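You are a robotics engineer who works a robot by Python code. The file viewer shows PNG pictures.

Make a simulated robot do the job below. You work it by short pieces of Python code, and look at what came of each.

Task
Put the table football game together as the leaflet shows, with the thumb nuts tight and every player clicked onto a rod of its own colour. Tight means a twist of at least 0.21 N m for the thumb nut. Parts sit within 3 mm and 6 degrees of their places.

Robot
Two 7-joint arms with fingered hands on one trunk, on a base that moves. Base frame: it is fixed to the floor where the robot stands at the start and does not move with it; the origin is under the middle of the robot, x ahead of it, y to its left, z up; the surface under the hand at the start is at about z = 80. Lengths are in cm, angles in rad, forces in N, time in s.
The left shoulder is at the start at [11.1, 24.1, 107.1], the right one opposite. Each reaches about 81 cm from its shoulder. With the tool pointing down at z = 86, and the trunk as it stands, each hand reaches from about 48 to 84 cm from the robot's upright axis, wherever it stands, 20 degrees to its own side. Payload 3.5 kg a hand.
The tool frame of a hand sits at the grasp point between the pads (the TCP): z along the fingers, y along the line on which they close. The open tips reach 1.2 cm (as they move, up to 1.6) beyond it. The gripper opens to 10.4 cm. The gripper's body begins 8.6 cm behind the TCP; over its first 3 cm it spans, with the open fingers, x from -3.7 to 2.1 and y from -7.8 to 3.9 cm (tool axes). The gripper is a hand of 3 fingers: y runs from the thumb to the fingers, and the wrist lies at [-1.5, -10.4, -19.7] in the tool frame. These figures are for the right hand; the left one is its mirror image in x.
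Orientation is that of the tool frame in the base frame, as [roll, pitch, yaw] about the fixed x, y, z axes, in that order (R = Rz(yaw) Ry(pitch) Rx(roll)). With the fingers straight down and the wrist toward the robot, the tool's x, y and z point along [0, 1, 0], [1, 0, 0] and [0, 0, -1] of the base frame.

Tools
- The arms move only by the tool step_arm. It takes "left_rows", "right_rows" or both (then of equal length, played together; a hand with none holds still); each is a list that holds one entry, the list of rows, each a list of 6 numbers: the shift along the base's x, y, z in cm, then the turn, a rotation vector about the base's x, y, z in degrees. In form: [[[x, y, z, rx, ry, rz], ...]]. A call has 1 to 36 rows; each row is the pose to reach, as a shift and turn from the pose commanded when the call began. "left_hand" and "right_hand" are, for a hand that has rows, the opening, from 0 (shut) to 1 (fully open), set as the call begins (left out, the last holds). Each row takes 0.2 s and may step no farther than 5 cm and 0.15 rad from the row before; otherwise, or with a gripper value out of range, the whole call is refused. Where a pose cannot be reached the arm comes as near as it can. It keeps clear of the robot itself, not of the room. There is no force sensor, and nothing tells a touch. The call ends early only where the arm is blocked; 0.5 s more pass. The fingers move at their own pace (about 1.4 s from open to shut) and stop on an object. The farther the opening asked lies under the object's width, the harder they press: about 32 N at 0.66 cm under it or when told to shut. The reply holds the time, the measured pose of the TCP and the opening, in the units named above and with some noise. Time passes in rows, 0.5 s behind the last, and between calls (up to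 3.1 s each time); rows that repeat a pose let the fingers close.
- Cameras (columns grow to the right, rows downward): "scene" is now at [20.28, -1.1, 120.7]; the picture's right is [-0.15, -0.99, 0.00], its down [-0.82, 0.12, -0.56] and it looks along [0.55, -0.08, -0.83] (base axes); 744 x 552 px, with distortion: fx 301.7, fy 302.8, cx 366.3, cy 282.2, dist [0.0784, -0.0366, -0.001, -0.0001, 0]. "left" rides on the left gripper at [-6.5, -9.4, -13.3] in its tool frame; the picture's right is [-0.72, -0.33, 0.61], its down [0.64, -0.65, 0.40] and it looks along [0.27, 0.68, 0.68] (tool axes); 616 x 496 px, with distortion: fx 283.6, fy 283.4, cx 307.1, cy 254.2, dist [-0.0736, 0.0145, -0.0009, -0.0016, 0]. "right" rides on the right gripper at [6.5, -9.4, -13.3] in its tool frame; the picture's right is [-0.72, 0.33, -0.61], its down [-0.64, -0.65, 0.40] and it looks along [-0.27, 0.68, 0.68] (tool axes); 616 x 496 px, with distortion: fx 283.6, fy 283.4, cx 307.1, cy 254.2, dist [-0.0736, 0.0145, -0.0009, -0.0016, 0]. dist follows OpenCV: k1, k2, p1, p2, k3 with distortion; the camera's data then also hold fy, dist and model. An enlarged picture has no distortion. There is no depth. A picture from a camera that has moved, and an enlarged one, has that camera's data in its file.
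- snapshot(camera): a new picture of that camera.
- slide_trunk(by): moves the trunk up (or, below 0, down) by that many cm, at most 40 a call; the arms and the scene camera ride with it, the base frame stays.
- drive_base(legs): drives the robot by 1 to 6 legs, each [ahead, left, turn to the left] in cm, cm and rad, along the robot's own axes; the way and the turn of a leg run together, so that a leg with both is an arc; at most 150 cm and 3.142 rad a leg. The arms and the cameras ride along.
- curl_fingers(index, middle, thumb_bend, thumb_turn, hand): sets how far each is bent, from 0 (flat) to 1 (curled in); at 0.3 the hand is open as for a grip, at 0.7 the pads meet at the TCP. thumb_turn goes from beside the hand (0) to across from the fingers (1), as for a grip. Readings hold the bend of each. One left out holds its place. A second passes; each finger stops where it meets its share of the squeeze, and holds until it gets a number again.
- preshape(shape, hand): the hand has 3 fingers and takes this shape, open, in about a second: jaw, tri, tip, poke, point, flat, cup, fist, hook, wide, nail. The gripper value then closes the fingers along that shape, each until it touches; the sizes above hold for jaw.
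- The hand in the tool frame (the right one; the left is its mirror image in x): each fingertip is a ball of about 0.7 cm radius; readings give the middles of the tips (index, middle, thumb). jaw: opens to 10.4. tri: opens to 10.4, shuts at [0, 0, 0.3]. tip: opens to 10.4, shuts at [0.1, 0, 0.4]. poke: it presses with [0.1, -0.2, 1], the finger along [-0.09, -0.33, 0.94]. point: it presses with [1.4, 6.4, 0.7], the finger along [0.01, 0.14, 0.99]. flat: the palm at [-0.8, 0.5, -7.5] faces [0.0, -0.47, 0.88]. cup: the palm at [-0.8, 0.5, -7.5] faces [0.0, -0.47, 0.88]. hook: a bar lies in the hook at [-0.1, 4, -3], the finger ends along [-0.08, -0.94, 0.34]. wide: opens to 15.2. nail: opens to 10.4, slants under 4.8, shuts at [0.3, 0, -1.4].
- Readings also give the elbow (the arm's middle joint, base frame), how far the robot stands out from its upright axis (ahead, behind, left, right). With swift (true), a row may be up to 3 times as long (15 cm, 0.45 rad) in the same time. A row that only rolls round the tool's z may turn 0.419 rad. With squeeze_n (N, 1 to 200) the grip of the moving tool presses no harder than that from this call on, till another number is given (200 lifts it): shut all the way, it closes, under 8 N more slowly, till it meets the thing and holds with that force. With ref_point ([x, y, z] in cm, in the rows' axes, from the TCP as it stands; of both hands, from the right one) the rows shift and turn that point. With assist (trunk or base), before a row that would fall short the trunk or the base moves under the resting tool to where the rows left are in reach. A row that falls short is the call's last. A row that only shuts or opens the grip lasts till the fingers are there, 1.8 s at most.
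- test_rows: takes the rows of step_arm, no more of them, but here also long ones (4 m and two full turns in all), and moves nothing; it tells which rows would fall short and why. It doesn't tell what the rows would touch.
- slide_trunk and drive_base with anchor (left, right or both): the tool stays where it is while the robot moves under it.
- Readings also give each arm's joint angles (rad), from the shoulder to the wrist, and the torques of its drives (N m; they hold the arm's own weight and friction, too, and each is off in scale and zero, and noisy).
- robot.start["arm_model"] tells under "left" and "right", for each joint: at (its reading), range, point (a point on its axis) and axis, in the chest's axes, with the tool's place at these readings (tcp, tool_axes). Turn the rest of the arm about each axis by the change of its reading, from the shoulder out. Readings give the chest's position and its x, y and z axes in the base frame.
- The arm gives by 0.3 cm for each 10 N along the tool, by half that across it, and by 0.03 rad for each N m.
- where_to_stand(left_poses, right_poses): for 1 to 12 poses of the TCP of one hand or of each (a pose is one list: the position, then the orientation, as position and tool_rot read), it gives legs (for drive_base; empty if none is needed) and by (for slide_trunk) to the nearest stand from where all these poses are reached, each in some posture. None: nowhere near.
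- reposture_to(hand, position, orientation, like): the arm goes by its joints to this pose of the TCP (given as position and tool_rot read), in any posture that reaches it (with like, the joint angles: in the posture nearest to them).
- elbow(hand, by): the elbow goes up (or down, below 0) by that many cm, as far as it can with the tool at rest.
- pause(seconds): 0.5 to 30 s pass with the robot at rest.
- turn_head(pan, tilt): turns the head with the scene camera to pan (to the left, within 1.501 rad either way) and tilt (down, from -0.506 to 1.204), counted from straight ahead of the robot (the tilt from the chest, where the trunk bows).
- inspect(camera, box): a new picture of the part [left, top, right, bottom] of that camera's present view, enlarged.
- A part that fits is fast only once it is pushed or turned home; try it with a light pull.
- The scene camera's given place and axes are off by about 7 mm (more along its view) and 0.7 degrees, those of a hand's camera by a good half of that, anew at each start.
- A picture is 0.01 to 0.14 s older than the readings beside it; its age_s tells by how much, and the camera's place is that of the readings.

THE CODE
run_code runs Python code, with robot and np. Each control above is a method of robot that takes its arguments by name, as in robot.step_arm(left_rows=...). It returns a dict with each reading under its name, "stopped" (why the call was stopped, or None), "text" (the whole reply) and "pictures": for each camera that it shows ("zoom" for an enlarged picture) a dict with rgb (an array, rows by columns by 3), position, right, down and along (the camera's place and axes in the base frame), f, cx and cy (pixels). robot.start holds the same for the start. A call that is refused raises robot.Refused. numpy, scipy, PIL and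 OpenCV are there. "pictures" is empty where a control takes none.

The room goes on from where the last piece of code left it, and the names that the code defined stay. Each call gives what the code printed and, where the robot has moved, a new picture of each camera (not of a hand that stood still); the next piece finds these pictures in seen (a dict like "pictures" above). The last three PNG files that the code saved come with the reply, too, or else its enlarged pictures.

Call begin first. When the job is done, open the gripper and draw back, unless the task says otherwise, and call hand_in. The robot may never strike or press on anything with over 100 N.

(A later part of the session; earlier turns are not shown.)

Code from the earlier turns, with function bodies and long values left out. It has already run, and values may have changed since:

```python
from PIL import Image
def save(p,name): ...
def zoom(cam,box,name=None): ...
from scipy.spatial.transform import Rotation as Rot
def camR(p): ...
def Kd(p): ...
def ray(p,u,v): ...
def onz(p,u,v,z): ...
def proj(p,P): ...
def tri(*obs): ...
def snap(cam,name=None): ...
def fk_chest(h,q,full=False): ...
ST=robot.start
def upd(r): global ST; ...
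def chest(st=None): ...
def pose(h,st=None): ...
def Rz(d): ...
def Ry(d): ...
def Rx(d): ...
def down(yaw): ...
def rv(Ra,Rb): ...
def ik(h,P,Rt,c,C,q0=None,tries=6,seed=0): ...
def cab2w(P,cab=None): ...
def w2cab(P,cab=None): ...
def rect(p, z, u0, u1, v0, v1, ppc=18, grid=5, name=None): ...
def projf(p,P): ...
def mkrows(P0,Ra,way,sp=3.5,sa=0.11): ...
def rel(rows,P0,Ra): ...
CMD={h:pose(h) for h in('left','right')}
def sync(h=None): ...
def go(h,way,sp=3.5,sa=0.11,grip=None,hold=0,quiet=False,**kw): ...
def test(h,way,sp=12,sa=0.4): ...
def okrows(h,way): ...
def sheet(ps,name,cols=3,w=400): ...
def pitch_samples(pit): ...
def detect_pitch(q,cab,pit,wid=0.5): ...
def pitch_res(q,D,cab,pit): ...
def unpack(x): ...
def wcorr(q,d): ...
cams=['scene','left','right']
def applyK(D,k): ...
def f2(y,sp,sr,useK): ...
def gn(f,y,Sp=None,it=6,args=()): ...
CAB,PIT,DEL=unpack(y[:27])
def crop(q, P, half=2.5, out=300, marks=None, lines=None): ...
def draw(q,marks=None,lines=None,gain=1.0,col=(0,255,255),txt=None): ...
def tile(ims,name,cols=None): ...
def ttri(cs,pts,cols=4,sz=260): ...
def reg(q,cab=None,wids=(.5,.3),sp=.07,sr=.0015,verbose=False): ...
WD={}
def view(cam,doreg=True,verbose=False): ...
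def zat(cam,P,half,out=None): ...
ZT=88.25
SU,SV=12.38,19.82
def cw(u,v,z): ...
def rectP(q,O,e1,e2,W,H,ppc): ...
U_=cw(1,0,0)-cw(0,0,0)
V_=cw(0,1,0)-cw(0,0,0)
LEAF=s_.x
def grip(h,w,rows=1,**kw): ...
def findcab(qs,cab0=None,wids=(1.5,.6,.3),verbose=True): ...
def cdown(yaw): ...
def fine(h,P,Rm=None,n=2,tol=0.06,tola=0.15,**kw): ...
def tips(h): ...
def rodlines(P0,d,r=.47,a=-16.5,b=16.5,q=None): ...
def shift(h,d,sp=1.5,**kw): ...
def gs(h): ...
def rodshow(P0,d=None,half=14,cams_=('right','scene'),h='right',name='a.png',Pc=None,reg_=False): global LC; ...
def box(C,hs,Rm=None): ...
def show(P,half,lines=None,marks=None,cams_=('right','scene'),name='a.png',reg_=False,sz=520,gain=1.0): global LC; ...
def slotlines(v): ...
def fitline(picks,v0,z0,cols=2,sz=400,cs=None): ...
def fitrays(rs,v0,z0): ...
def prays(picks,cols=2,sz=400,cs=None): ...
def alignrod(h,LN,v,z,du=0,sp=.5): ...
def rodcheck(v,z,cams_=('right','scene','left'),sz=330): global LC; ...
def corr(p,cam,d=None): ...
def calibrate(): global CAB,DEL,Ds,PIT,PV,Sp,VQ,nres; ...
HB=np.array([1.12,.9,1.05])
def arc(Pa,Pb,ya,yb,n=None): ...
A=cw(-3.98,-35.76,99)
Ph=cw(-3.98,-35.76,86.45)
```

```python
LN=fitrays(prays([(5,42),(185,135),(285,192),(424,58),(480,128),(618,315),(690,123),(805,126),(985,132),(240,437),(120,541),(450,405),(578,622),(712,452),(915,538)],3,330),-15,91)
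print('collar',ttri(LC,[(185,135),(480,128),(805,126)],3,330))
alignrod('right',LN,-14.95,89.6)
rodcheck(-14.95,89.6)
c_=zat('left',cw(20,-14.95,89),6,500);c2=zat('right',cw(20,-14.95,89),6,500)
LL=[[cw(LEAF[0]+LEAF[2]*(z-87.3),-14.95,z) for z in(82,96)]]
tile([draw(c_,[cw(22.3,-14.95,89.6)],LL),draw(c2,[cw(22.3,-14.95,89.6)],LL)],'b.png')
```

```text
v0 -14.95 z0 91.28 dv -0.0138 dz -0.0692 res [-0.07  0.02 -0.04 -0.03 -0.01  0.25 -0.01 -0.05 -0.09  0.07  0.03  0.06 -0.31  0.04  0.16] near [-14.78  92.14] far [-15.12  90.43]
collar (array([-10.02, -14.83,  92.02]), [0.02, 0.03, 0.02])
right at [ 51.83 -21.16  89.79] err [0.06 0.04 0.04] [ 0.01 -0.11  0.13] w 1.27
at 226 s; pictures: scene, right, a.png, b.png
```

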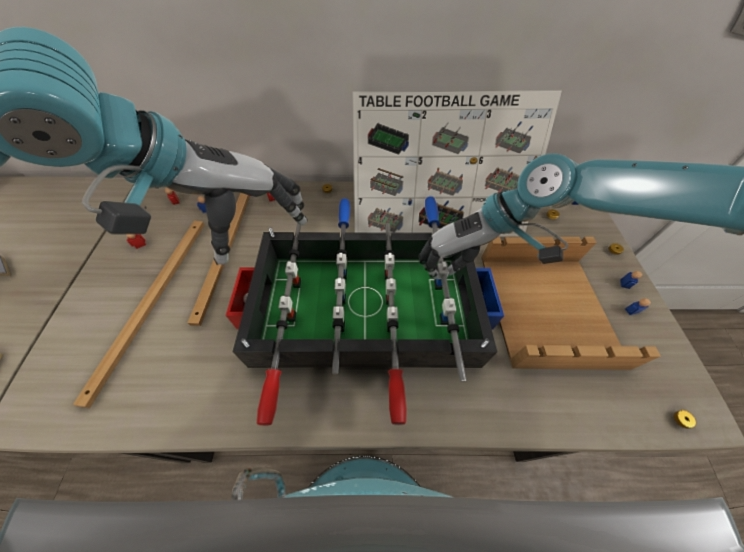

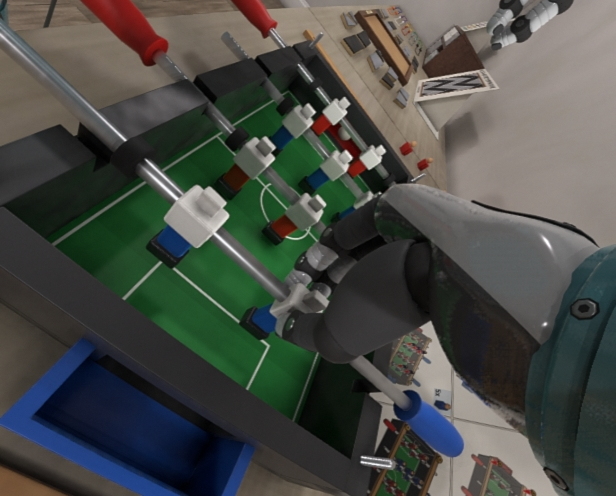

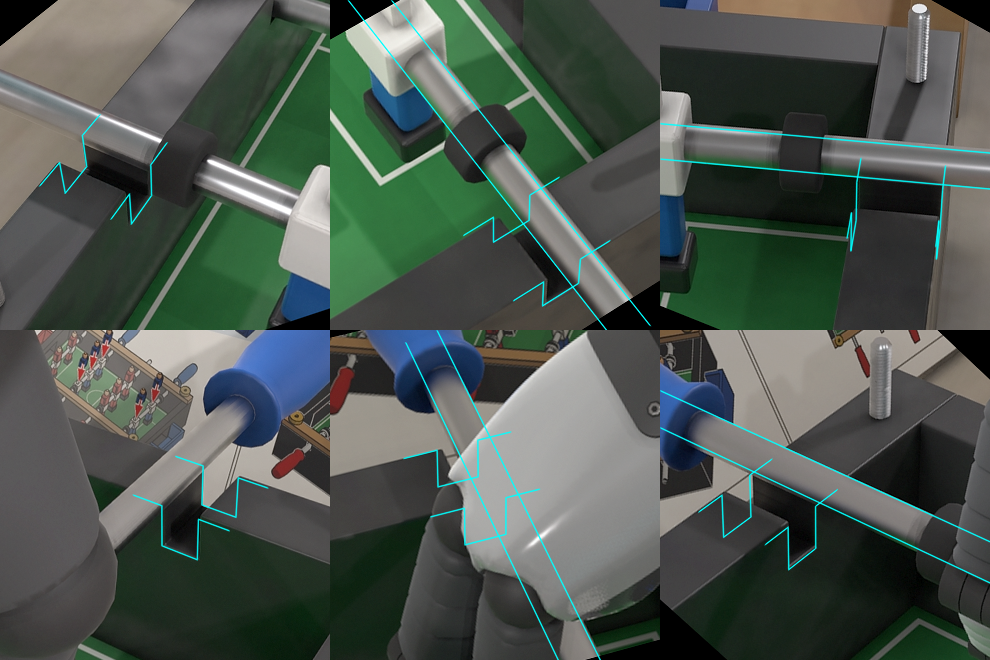

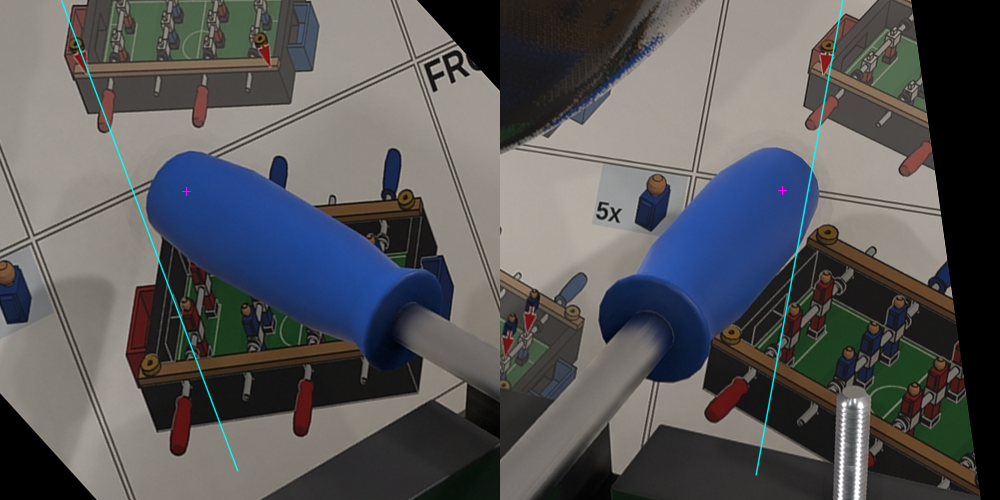

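```python
shift('right',[0,0,-2.35]+.05*V_,sp=.4);gs('right')
grip('right',3.0);shift('right',[0,0,3],sp=1);shift('right',[0,0,8],sp=3)
go('right',(cw(-4,-28,104),cdown(70)))
CAB2=findcab([corr(snap(c_),c_) for c_ in cams],wids=(.5,.3))
for c_ in cams:view(c_)
ims=[]
for u,cam in[(-12.4,'scene'),(12.4,'scene')]:
    for v in(14.95,5,-5,-14.95):
        c_=zat(cam,cw(u,v,87.5),2.6,250);ims.append(draw(c_,None,rodlines(cw(0,v,87.3),U_,r=.45,q=c_),gain=1.4))
tile(ims,'a.png',4)
```

```text
right at [ 51.88 -21.13  87.58] err [0.12 0.02 0.18] [ 0.14 -0.09  0.14] w 1.27
right w 1.27 tips [[0.74, 1.22, 0.28], [-1.03, 1.23, 0.37], [-0.12, -1.5, 0.22]] tq [12.89, -0.86, 6.26, 0.6, 0.45, 0.52, 0.0]
right at [ 51.83 -21.13  90.34] err [ 0.07  0.02 -0.06] [ 0.03 -0.22  0.13] w 3.07
right at [ 51.83 -21.27  98.67] err [ 0.07 -0.12  0.27] [ 0.16 -0.2   0.14] w 3.07
right at [ 48.3  -35.27 104.18] err [ 0.09 -0.13  0.18] [-0.    0.12  0.22] w 3.07
cab 47.14 -6.81 10.30 n=406 rms 0.046
at 232 s; pictures: scene, right, a.png
```

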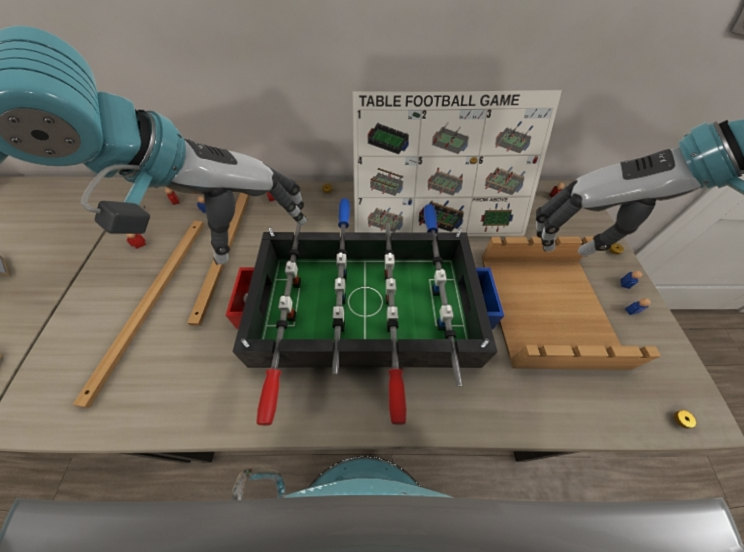

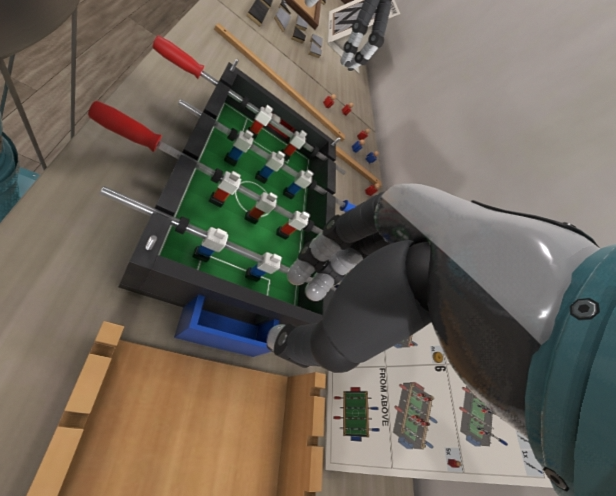

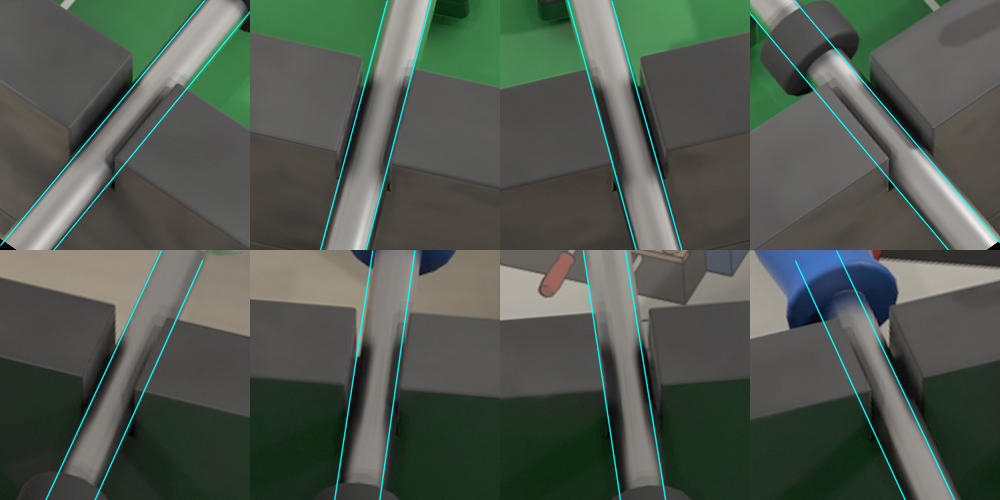

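```python
RV=[]
view('scene');RV.append(zat('scene',cw(12,42,81),30))
RH={}
guess={'A_near':onz(WD['scene'][1],196,316,81.8),'A_far':onz(WD['scene'][1],247,185,81.8),'B_near':onz(WD['scene'][1],85,393,81.8),'B_far':onz(WD['scene'][1],197,226,81.8)}
print({k:w2cab(v) for k,v in guess.items()})
HC={k:[] for k in guess}
for P,yw in[(cw(-12,46,103),-10),(cw(16,50,102),-15),(cw(8,30,103),35)]:
    if okrows('left',(P,cdown(yw))):
        go('left',(P,cdown(yw)),hold=1);q=view('left',verbose=True);RV.append(q)
        for k,G in guess.items():
            uv=projf(q,G)[0]
            if 10<uv[0]<606 and 10<uv[1]<486:HC[k].append(zat('left',G,2.6,250))
            else:HC[k].append(None)
go('left',(cw(-10,45,110),cdown(-30)))
view('scene')
for k,G in guess.items():HC[k].append(zat('scene',G,2.6,250))
tile([draw(c_) if c_ is not None else np.zeros((250,250,3),np.uint8) for k in HC for c_ in HC[k]],'a.png',4)
```

```text
{'A_near': array([-3.44, 33.74, 81.8 ]), 'A_far': array([36.71, 32.22, 81.8 ]), 'B_near': array([-18.  ,  47.56,  81.8 ]), 'B_far': array([21.2 , 40.97, 81.8 ])}
left at [ 27.1   35.91 102.97] err [-0.02 -0.33 -0.03] [-0.06 -0.03  0.12] w 10.34
reg left 74 0.026 [-0.01  0.01  0.03] [-0.08 -0.04 -0.02]
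left at [ 53.63  45.17 101.89] err [-0.32 -0.01 -0.11] [-0.22  0.17  0.02] w 10.34
no pitch
left at [ 49.45  24.06 102.86] err [-0.2  -0.01 -0.14] [ 0.23 -0.22  0.33] w 10.34
reg left 40 0.004 [0.06 0.07 0.01] [ 0.06 -0.05  0.01]
left at [ 29.14  35.67 109.88] err [-0.12  0.05 -0.12] [-0.02 -0.39  0.07] w 10.34
at 242 s; pictures: scene, left, a.png
```

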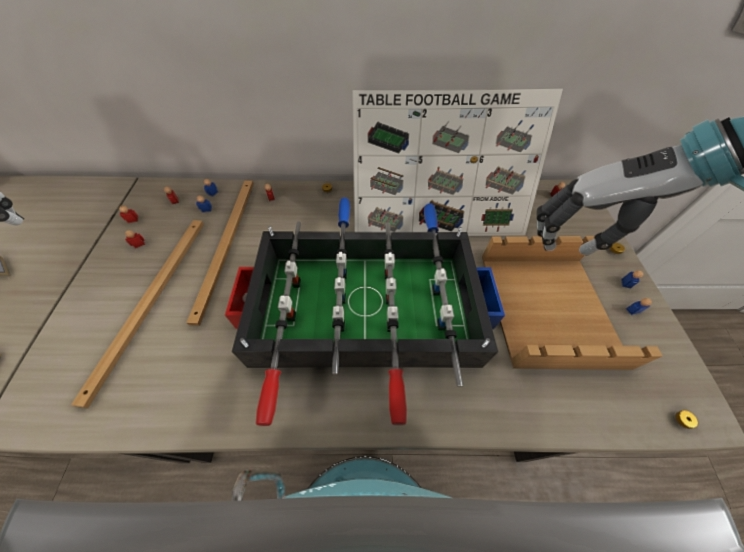

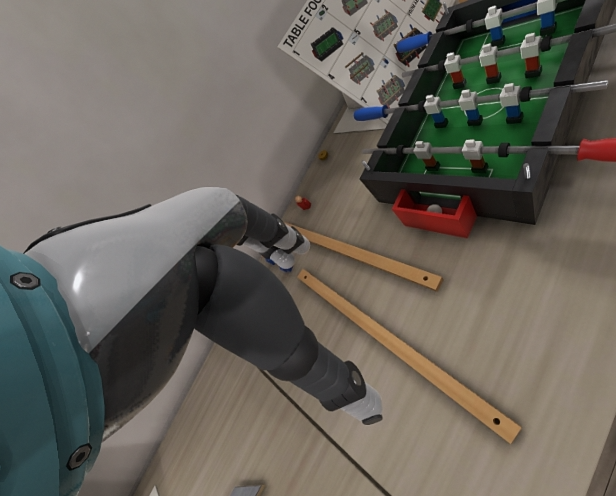

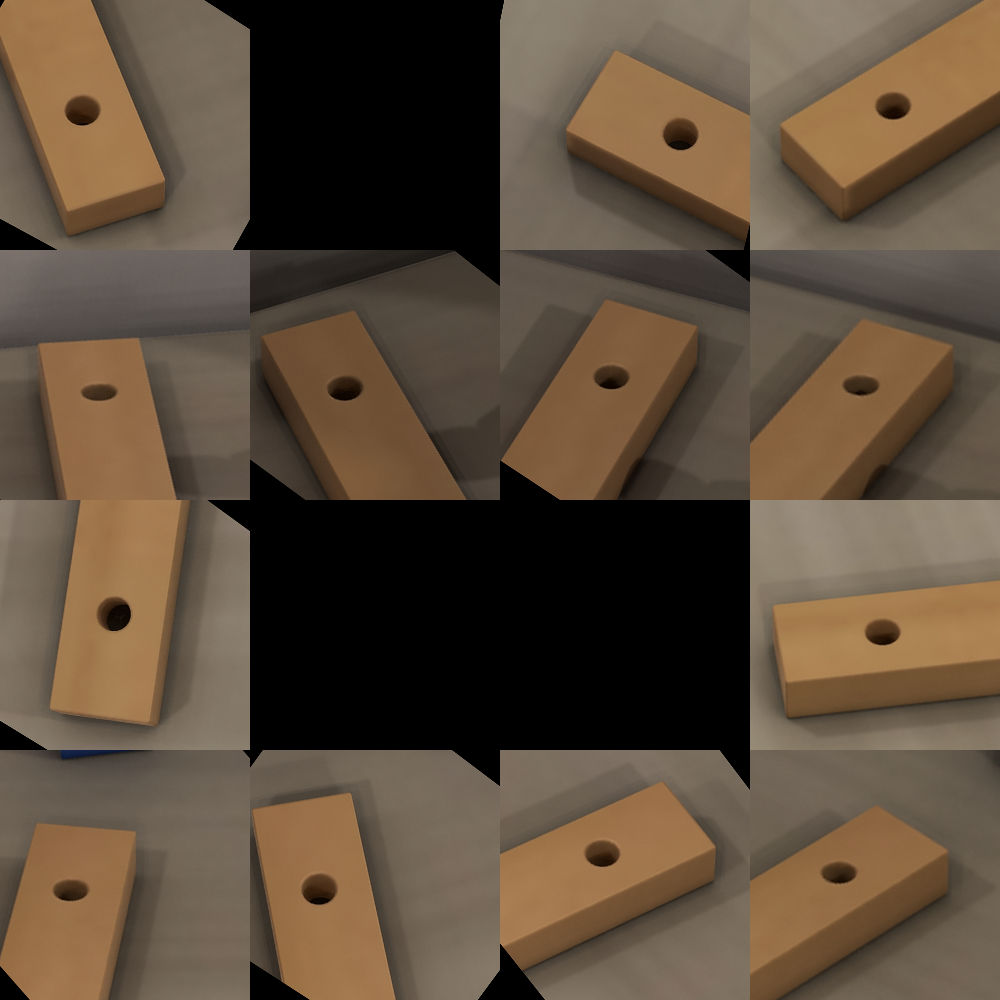

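```python
cs=[c_ for k in HC for c_ in HC[k]]
for k,pts in dict(A_near=[(82.5,110),(680.5,134),(893,105.5)],A_far=[(99,392),(345,388),(611.5,377),(861,385)],B_near=[(114,613.5),(882.5,632)],B_far=[(71,890),(319.5,889),(602,853),(839,872.5)]).items():
    RH[k],e=ttri(cs,pts,4,250);print(k,RH[k],e)
print(np.linalg.norm(RH['A_near']-RH['A_far']),np.linalg.norm(RH['B_near']-RH['B_far']))
print('top corner',ttri(cs,[(66,210),(615,51),(781,126)],4,250),ttri(cs,[(165,179),(566,131),(845,188)],4,250))
print('bottom corner',ttri(cs,[(164,207),(567,151),(845,221)],4,250))
Image.fromarray(rect(RV[0],81.7,-22,42,20,62,ppc=14)).save('a.png')
```

```text
A_near [-2.43 34.32 81.13] [0.02, 0.03, 0.03]
A_far [37.15 32.7  81.16] [0.01, 0.04, 0.01, 0.06]
B_near [-17.69  47.91  81.09] [0.02, 0.02]
B_far [21.51 42.1  81.15] [0.01, 0.06, 0.03, 0.06]
39.60739485901076 39.63355921589709
top corner (array([-4.54, 35.48, 81.08]), [0.03, 0.03, 0.05]) (array([-4.62, 33.31, 81.11]), [0.02, 0.03, 0.03])
bottom corner (array([-4.65, 33.33, 79.97]), [0.01, 0.04, 0.03])
at 242 s; pictures: a.png
```

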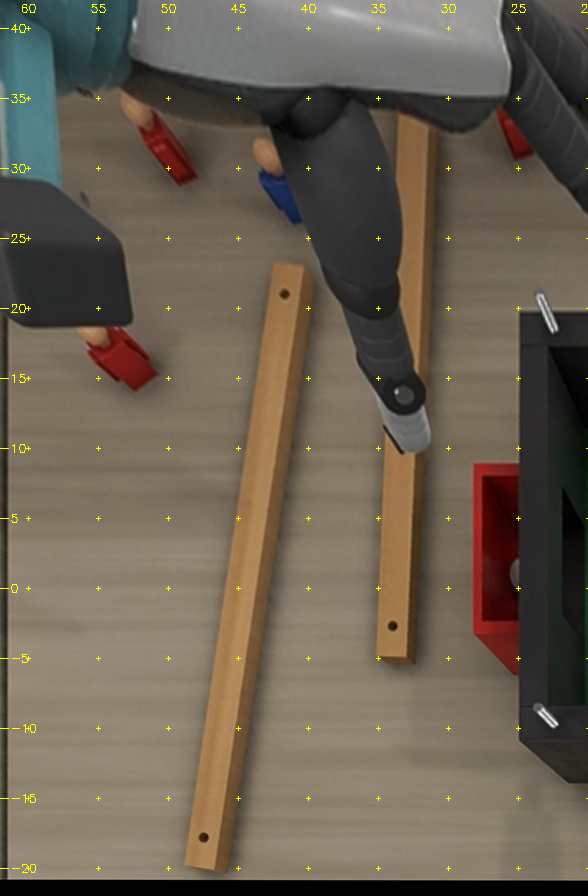

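```python
def railpose(k):
    a,b=RH[k+'_near'],RH[k+'_far'];c=(a+b)/2;return c,np.degrees(np.arctan2(b[1]-a[1],b[0]-a[0]))
cA,aA=railpose('A');cB,aB=railpose('B');print(cA,aA,cB,aB)
go('right',(cw(-4,-32,112),cdown(70)));go('left',(cw(0,38,114),cdown(-70)))
r=upd(robot.slide_trunk(by=-11));sync();print(r['stopped'],ST['chest position'],w2cab(pose('left')[0]),w2cab(pose('right')[0]))
upd(robot.preshape(shape='tri',hand='left'));grip('left',3.8)
RgA=cdown(-90+aA)
way=[(cw(cA[0],cA[1],95),RgA),(cw(cA[0],cA[1],81.15),RgA),(cw(cA[0],cA[1],97),RgA),(cw(3,28,97),cdown(-90)),(cw(3,15,97),cdown(-45)),(cw(6,0,97),cdown(0)),(cw(12.38,0,97),cdown(0)),(cw(12.38,0,89.4),cdown(0))]
print(test('left',way))
```

```text
[17.36 33.51 81.14] -2.3399470944688456 [ 1.91 45.01 81.12] -8.432956447907218
right at [ 49.01 -39.19 112.13] err [ 0.09 -0.12  0.13] [-0.    0.18  0.22] w 3.07
left at [ 40.27  30.32 113.95] err [-0.08 -0.2  -0.05] [-0.21 -0.05  0.31] w 10.34
None [8.35, -14.08, 113.08] [ -0.13  37.94 103.  ] [ -4.07 -31.96 101.21]
left hand would fall short: row 2, 3, 4, 5, 6 (row 2: the arm is stretched; short by 1.9 cm and 0.035 rad; another posture of the arm reaches the last pose; with assist the robot looks for a place from which the rows are in reach)
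left fingertips at the last pose, as now bent (base frame): [[62.0, -5.1, 88.9], [61.8, -3.3, 88.9], [56.7, -5.1, 89.0]]
at 249 s; pictures: scene, right, left
```

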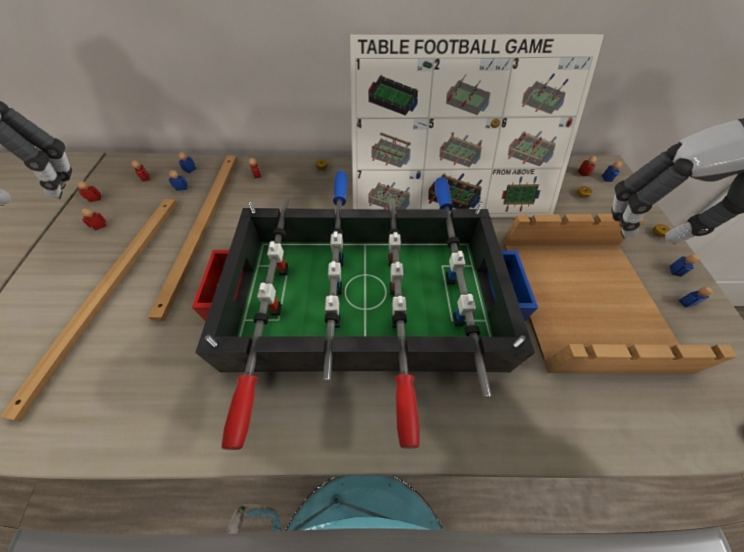

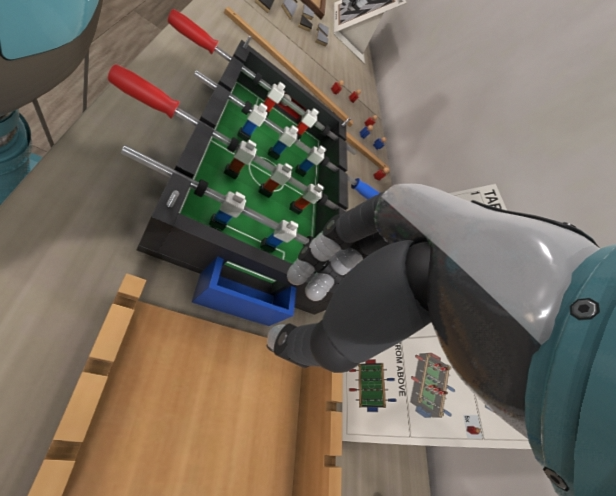

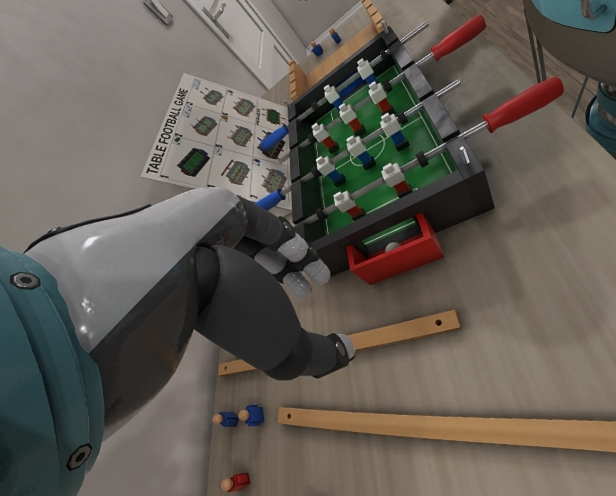

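```python
def onv(q,u,v,vv=0):
    o,w=ray(q,u,v);t=(vv-w2cab(o)[1])/(w@V_);return w2cab(o+w*t)
qr=view('right',False);ql=view('left',False)
for p in[(112,3),(100,50),(78,92),(30,120)]:print('R',onv(qr,*p,0),onv(qr,*p,-10))
for p in[(528,3),(535,30),(550,55),(575,75),(610,85)]:print('L',onv(ql,*p,0),onv(ql,*p,10))
print(w2cab(onz(view('scene',False),365,476,80)))
z1=zoom('right',[0,0,200,220]);z2=zoom('left',[440,0,616,180]);tile([z1['rgb'],z2['rgb']],'a.png')
```

```text
R [-27.05  -0.01  92.14] [-23.5  -10.01  97.96]
R [-27.59  -0.01  85.65] [-23.89 -10.01  93.15]
R [-29.66  -0.01  77.19] [-25.43 -10.01  86.87]
R [-36.22  -0.01  66.44] [-30.3  -10.01  78.89]
L [-28.19  -0.01  88.83] [-23.92   9.99  95.11]
L [-28.78  -0.01  84.6 ] [-24.38   9.99  91.83]
L [-30.55  -0.01  79.27] [-25.75   9.99  87.69]
L [-34.06  -0.01  73.01] [-28.47   9.99  82.84]
L [-39.4   -0.02  66.96] [-32.61   9.99  78.14]
[-26.73  -0.02  80.  ]
at 249 s; pictures: a.png
```

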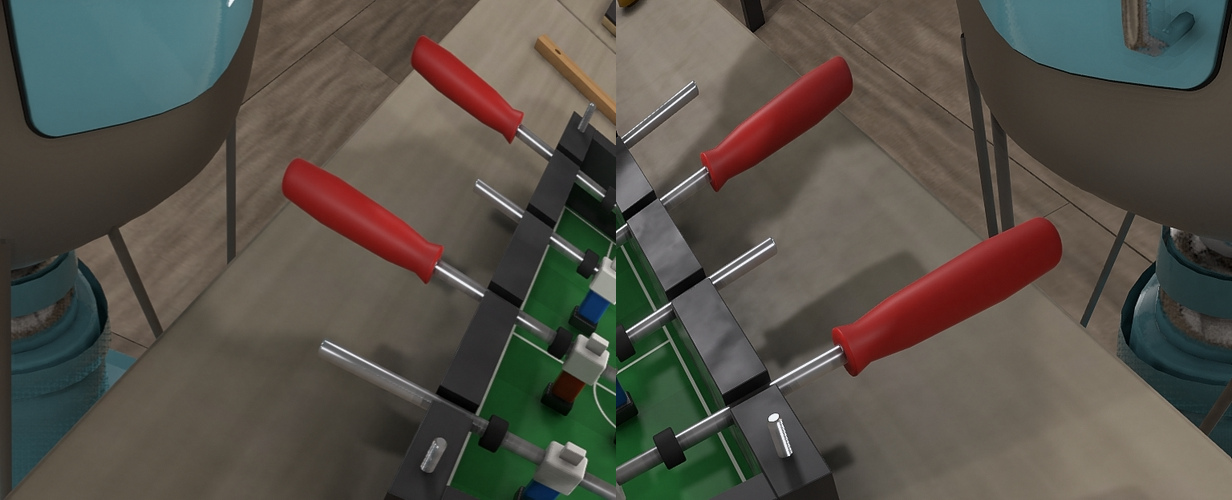

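```python
def basecab():
    x,y_,h=ST['robot x, y, heading'];return w2cab([x,y_,0])[:2],np.degrees(h-CAB['th'])
def drive_to(u,v,hd=0,**kw):
    x,y_,h=ST['robot x, y, heading'];T=cw(u,v,0)[:2]-[x,y_]
    a=T[0]*np.cos(h)+T[1]*np.sin(h);l=-T[0]*np.sin(h)+T[1]*np.cos(h);dh=CAB['th']+np.radians(hd)-h
    legs=[[float(a),float(l),0]]+([[0,0,float(dh)]] if abs(dh)>.02 else [])
    r=upd(robot.drive_base(legs=legs,**kw));sync();print('base',r['stopped'],basecab(),'chest',w2cab(chest()[0]))
print(basecab())
drive_to(-46,12)
print(test('left',way))
go('left',(cw(cA[0],cA[1],92),RgA));go('left',(cw(cA[0],cA[1],85),RgA),sp=2)
RL=np.array([21.95,1.1,.575])
def railbox(C,ang): return box(C,RL,Rz(np.degrees(CAB['th'])+ang))
show(cw(cA[0],cA[1],82),5,railbox(cw(cA[0],cA[1],80.575),aA),tips('left'),('left','scene'));gs('left')
```

```text
(array([-46.88,   0.01]), np.float64(-0.14916596195144816))
base None (array([-45.31,  11.9 ]), np.float64(-0.2637575209776129)) chest [-38.33  11.69 113.07]
every row is in reach
left fingertips at the last pose, as now bent (base frame): [[62.0, -5.1, 89.0], [61.7, -3.3, 89.0], [56.7, -5.1, 89.1]]
left at [58.31 29.29 91.99] err [ 0.07  0.09 -0.01] [ 0.15  0.02 -0.22] w 3.82
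left at [58.34 29.34 84.96] err [ 0.1   0.14 -0.04] [ 0.01 -0.23 -0.1 ] w 3.82
left w 3.82 tips [[-0.9, 2.5, 0.35], [0.97, 2.64, 0.38], [0.05, -2.69, 0.34]] tq [21.64, 1.03, 2.3, 2.32, 0.89, 0.15, 0.11]
at 254 s; pictures: scene, right, left, a.png
```

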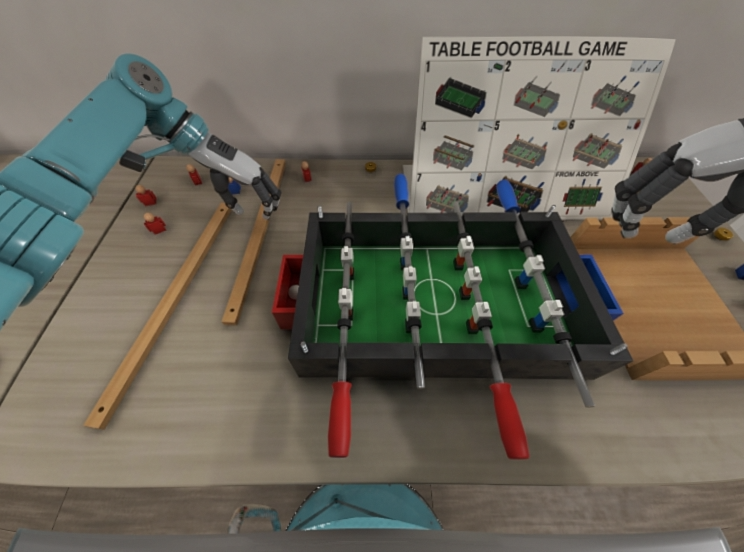

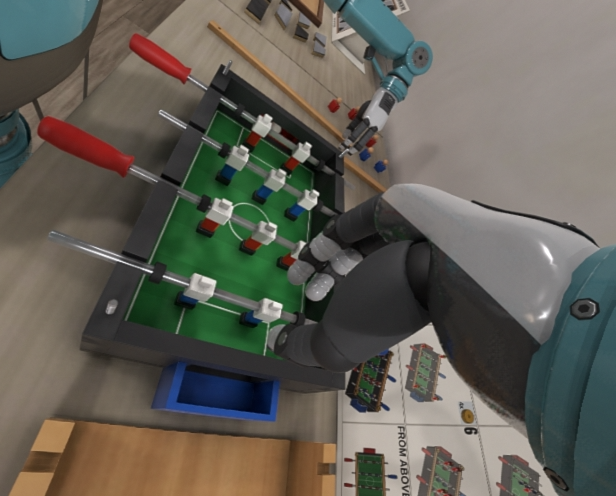

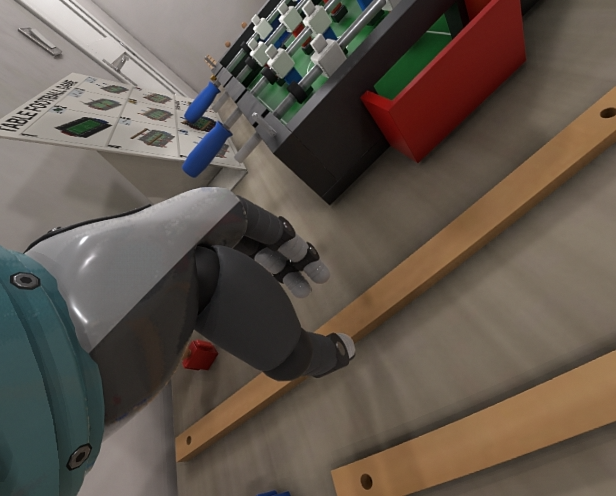

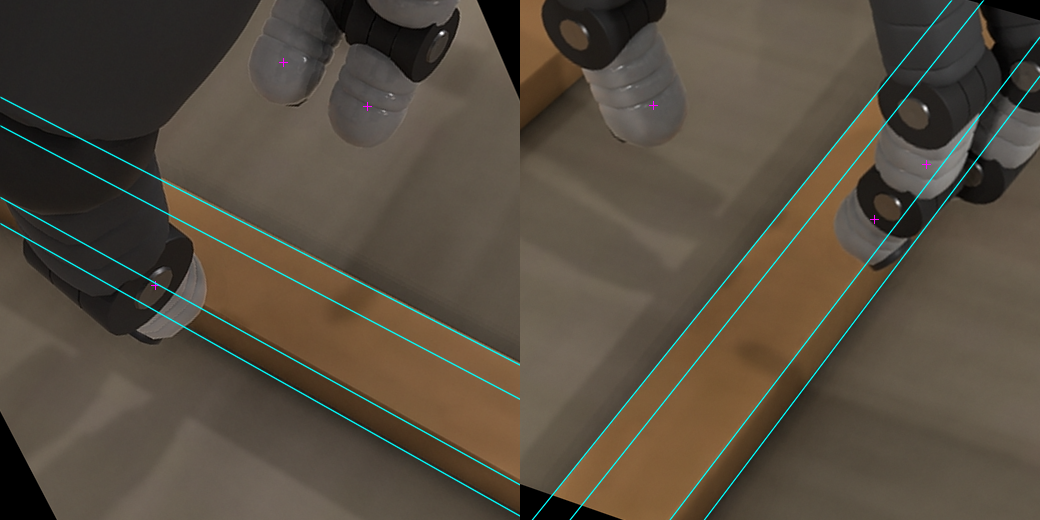

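```python
go('left',(cw(cA[0],cA[1]-.05,81.12),RgA),sp=1.0);gs('left');print(w2cab(tips('left')))
grip('left',0,squeeze_n=18);gs('left');print(w2cab(tips('left')))
shift('left',[0,0,2.0],sp=.6);gs('left')
show(cw(cA[0],cA[1],83),14,railbox(cw(cA[0],cA[1],82.575),aA),tips('left'),('left','scene'))
```

```text
left at [58.32 29.18 81.21] err [0.07 0.03 0.09] [ 0.01 -0.23 -0.1 ] w 3.82
left w 3.82 tips [[-0.9, 2.5, 0.35], [0.97, 2.64, 0.38], [0.05, -2.69, 0.34]] tq [21.48, 0.5, 1.96, 1.76, 0.66, 0.18, -0.01]
[[16.43 31.02 80.86]
 [18.3  30.8  80.83]
 [17.6  36.16 80.87]]
left w 1.53 tips [[-0.85, 1.33, 0.35], [0.99, 1.24, 0.29], [0.06, -1.94, 0.26]] tq [20.74, 0.13, 1.61, 1.85, 0.77, 0.26, -0.05]
[[16.58 32.16 80.86]
 [18.42 32.17 80.92]
 [17.63 35.38 80.95]]
left at [58.36 29.2  83.13] err [0.11 0.05 0.01] [ 0.01 -0.23 -0.1 ] w 1.52
left w 1.52 tips [[-0.85, 1.33, 0.35], [0.99, 1.24, 0.29], [0.01, -1.78, 0.31]] tq [22.97, 0.43, 2.42, 2.08, 1.08, 0.02, 0.02]
at 259 s; pictures: scene, left, a.png
```

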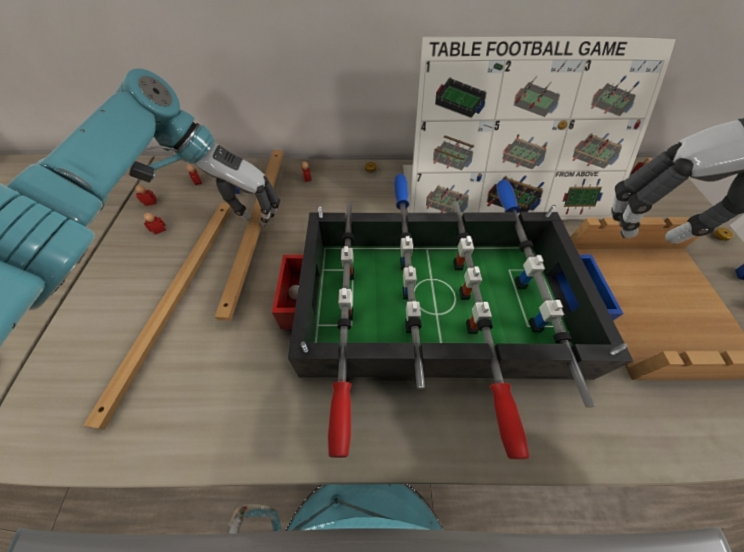

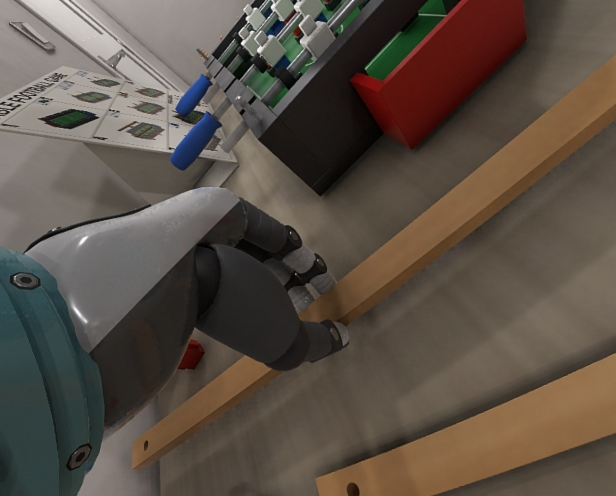

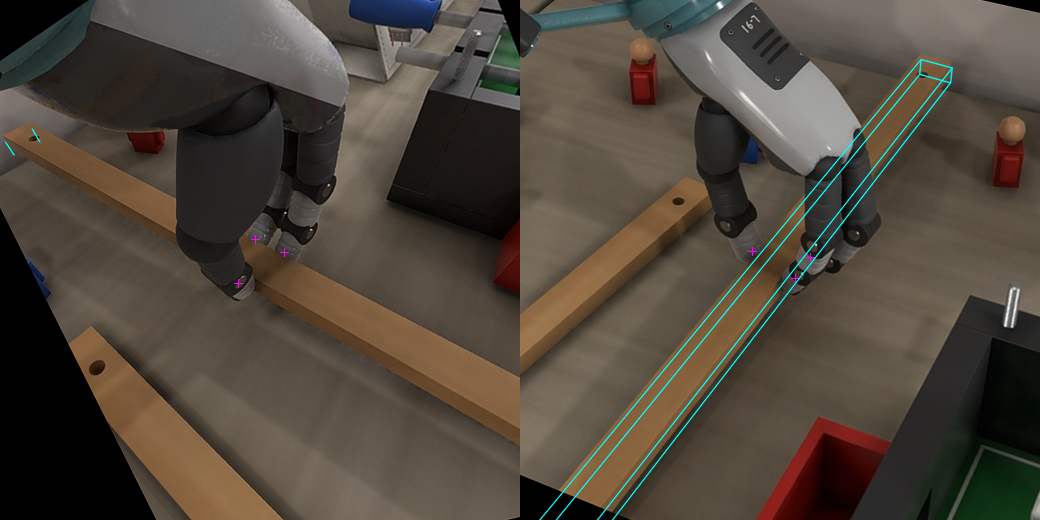

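```python
shift('left',[0,0,14],sp=2)
def camover(h,P,yaw,zc):
    off=np.array([6.5 if h=='right' else -6.5,-9.4,-13.3]);Rm=cdown(yaw);return (np.array([P[0],P[1],zc])-Rm@off,Rm)
grip('right',1.0)
w=camover('right',cw(SU,-SV,0),-35,112)
wy=[(cw(5,-34,104),cdown(20)),w]
if okrows('right',wy):go('right',wy)
go('left',[(cw(3,28,97),cdown(-90)),(cw(3,18,97),cdown(-45)),(cw(6,6,97),cdown(0)),(cw(12.38,0,97),cdown(0))],sp=2.5,sa=.09)
go('left',(cw(12.38,0,93),cdown(0)),sp=1.5,hold=2);gs('left')
def studlines(P,r=.3,z0=None,z1=90.7):
    t=np.linspace(0,2*np.pi,25);return [np.c_[P[0]+r*np.cos(t),P[1]+r*np.sin(t),np.full(25,z)] for z in ([z1] if z0 is None else [z0,z1])]
def railcheck(u,z,camsL=('left','scene'),camsR=('right','scene'),sz=400,half=2.4):
    global LC
    LC=[];ims=[]
    for cam in set(camsL+camsR):view(cam)
    for v,cs_ in((SV,camsL),(-SV,camsR)):
        for cam in cs_:
            P=cw(u,v,z);c_=zat(cam,cw(u,v,z-.8),half,sz);LC.append(c_)
            ims.append(draw(c_,None,studlines(P,.375,z1=z)+studlines(P,.3,z0=ZT),txt=cam))
    tile(ims,'a.png',2)
railcheck(SU,93)
```

```text
left at [58.43 29.04 97.15] err [ 0.18 -0.11  0.03] [-0.31  0.3   0.01] w 1.52
right at [ 68.6  -33.87  98.62] err [-0.09  0.13 -0.08] [ 0.07 -0.13 -0.26] w 1.07
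left at [59.4  -4.6  96.97] err [ 0.08  0.06 -0.03] [ 0.06 -0.02  0.15] w 1.57
left at [59.27 -4.59 92.89] err [-0.05  0.07 -0.11] [ 0.06 -0.32 -0.02] w 1.57
left w 1.57 tips [[-0.78, 1.28, 0.48], [0.92, 1.37, 0.44], [0.01, -1.78, 0.31]] tq [19.37, 0.12, 4.13, -0.25, -0.73, 0.2, 0.1]
at 273 s; pictures: scene, right, left, a.png
```

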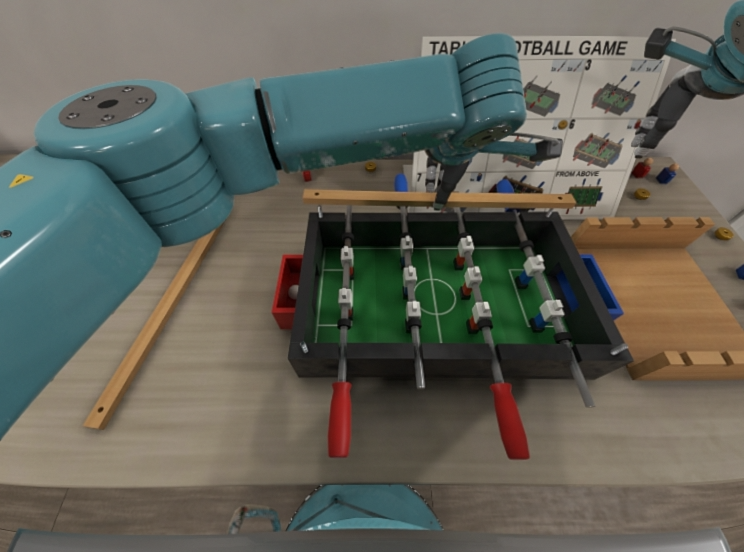

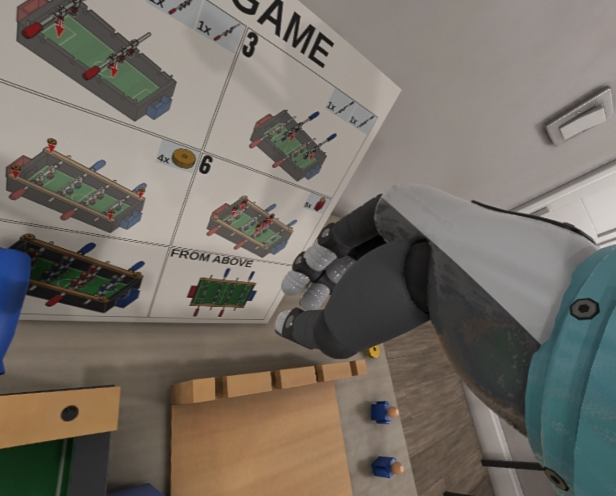

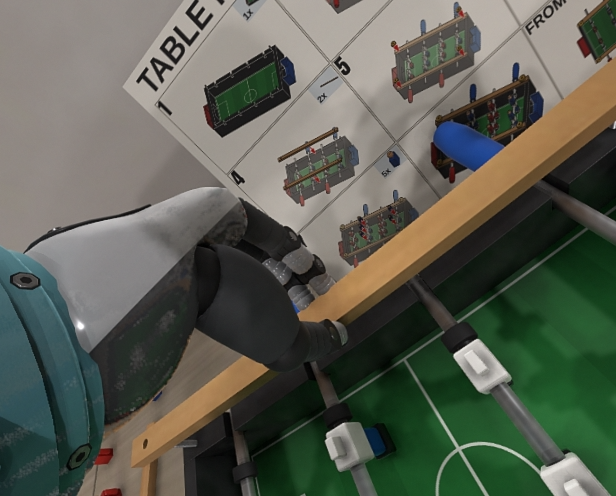

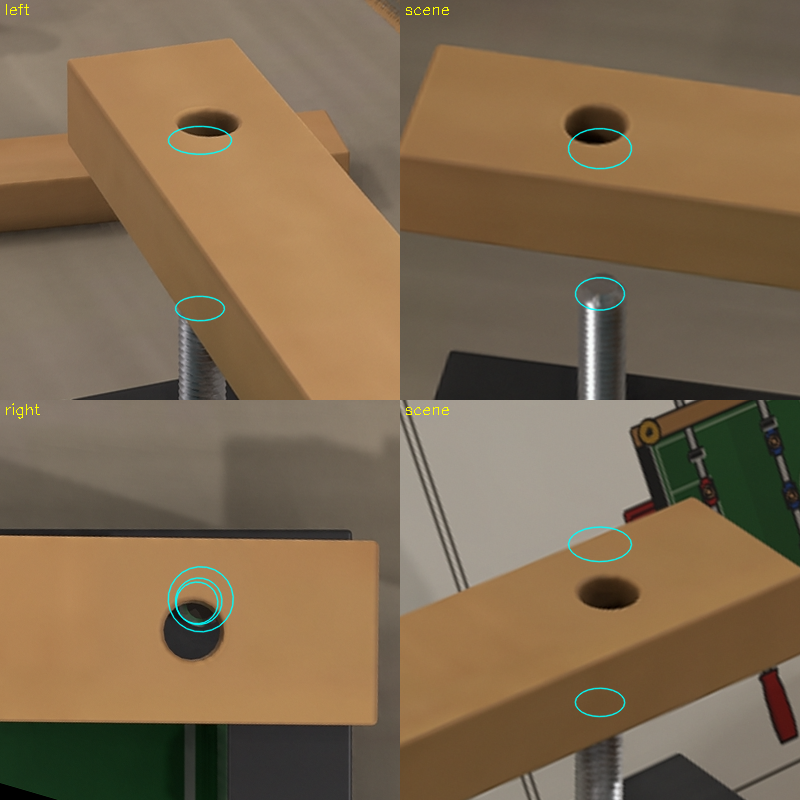

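```python
def alignrail(h,hl,hr,u,zl,zr,sp=.3,dl=(0,0),dr=(0,0)):
    a,b=cab2w(hl),cab2w(hr);A,B=cw(u+dl[0],SV+dl[1],zl),cw(u+dr[0],-SV+dr[1],zr)
    d=(a-b)/np.linalg.norm(a-b);D=(A-B)/np.linalg.norm(A-B);Rc=Rot.from_rotvec(np.cross(d,D)).as_matrix();P0,Ra=CMD[h]
    return go(h,((A+B)/2+Rc@(P0-(a+b)/2),Rc@Ra),sp=sp,sa=.01,hold=1)
hl,e1=ttri(LC,[(208.5,122),(597,124)],2,400);hr,e2=ttri(LC,[(193,630),(608.5,592)],2,400);print(hl,e1,hr,e2)
alignrail('left',hl,hr,SU,92.15,92.15)
railcheck(SU,92.15,half=1.8)
```

```text
[12.53 19.88 93.21] [0.03, 0.03] [ 12.03 -19.72  92.53] [0.03, 0.03]
left at [59.5  -4.76 92.24] err [ 0.07 -0.04 -0.04] [ 0.04 -0.21 -0.1 ] w 1.57
at 274 s; pictures: scene, left, a.png
```

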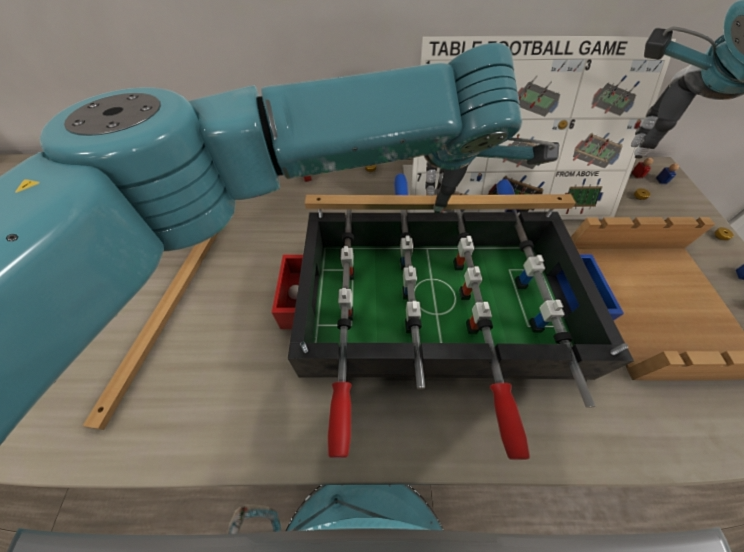

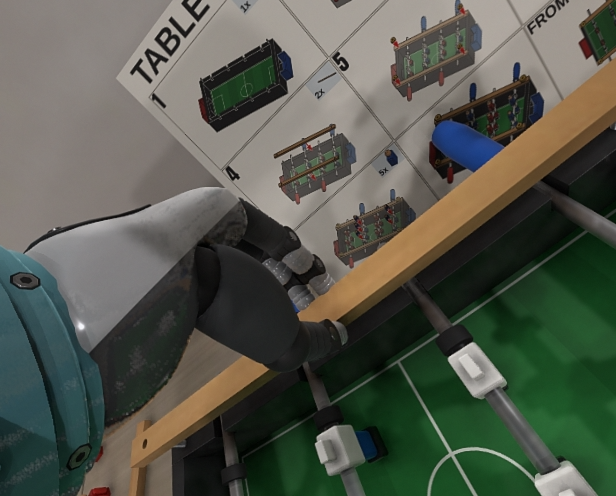

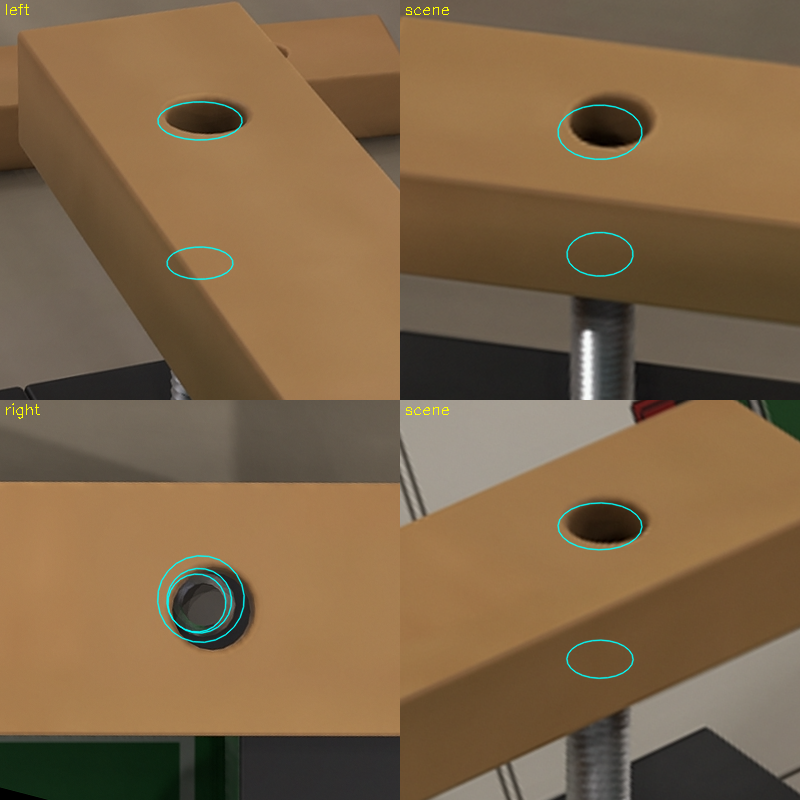

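```python
shift('left',0.09*V_,sp=.3,hold=1);shift('left',[0,0,-0.95],sp=.12);gs('left')
railcheck(SU,91.2,half=1.8)
```

```text
left at [59.58 -4.56 92.17] err [ 0.16  0.07 -0.11] [ 0.04 -0.21 -0.1 ] w 1.57
left at [59.45 -4.63 91.34] err [0.03 0.   0.01] [ 0.04 -0.21 -0.22] w 1.57
left w 1.57 tips [[-0.78, 1.28, 0.48], [0.92, 1.37, 0.44], [0.01, -1.78, 0.31]] tq [20.05, 0.07, 4.18, -0.32, -0.67, 0.27, 0.07]
at 277 s; pictures: scene, left, a.png
```

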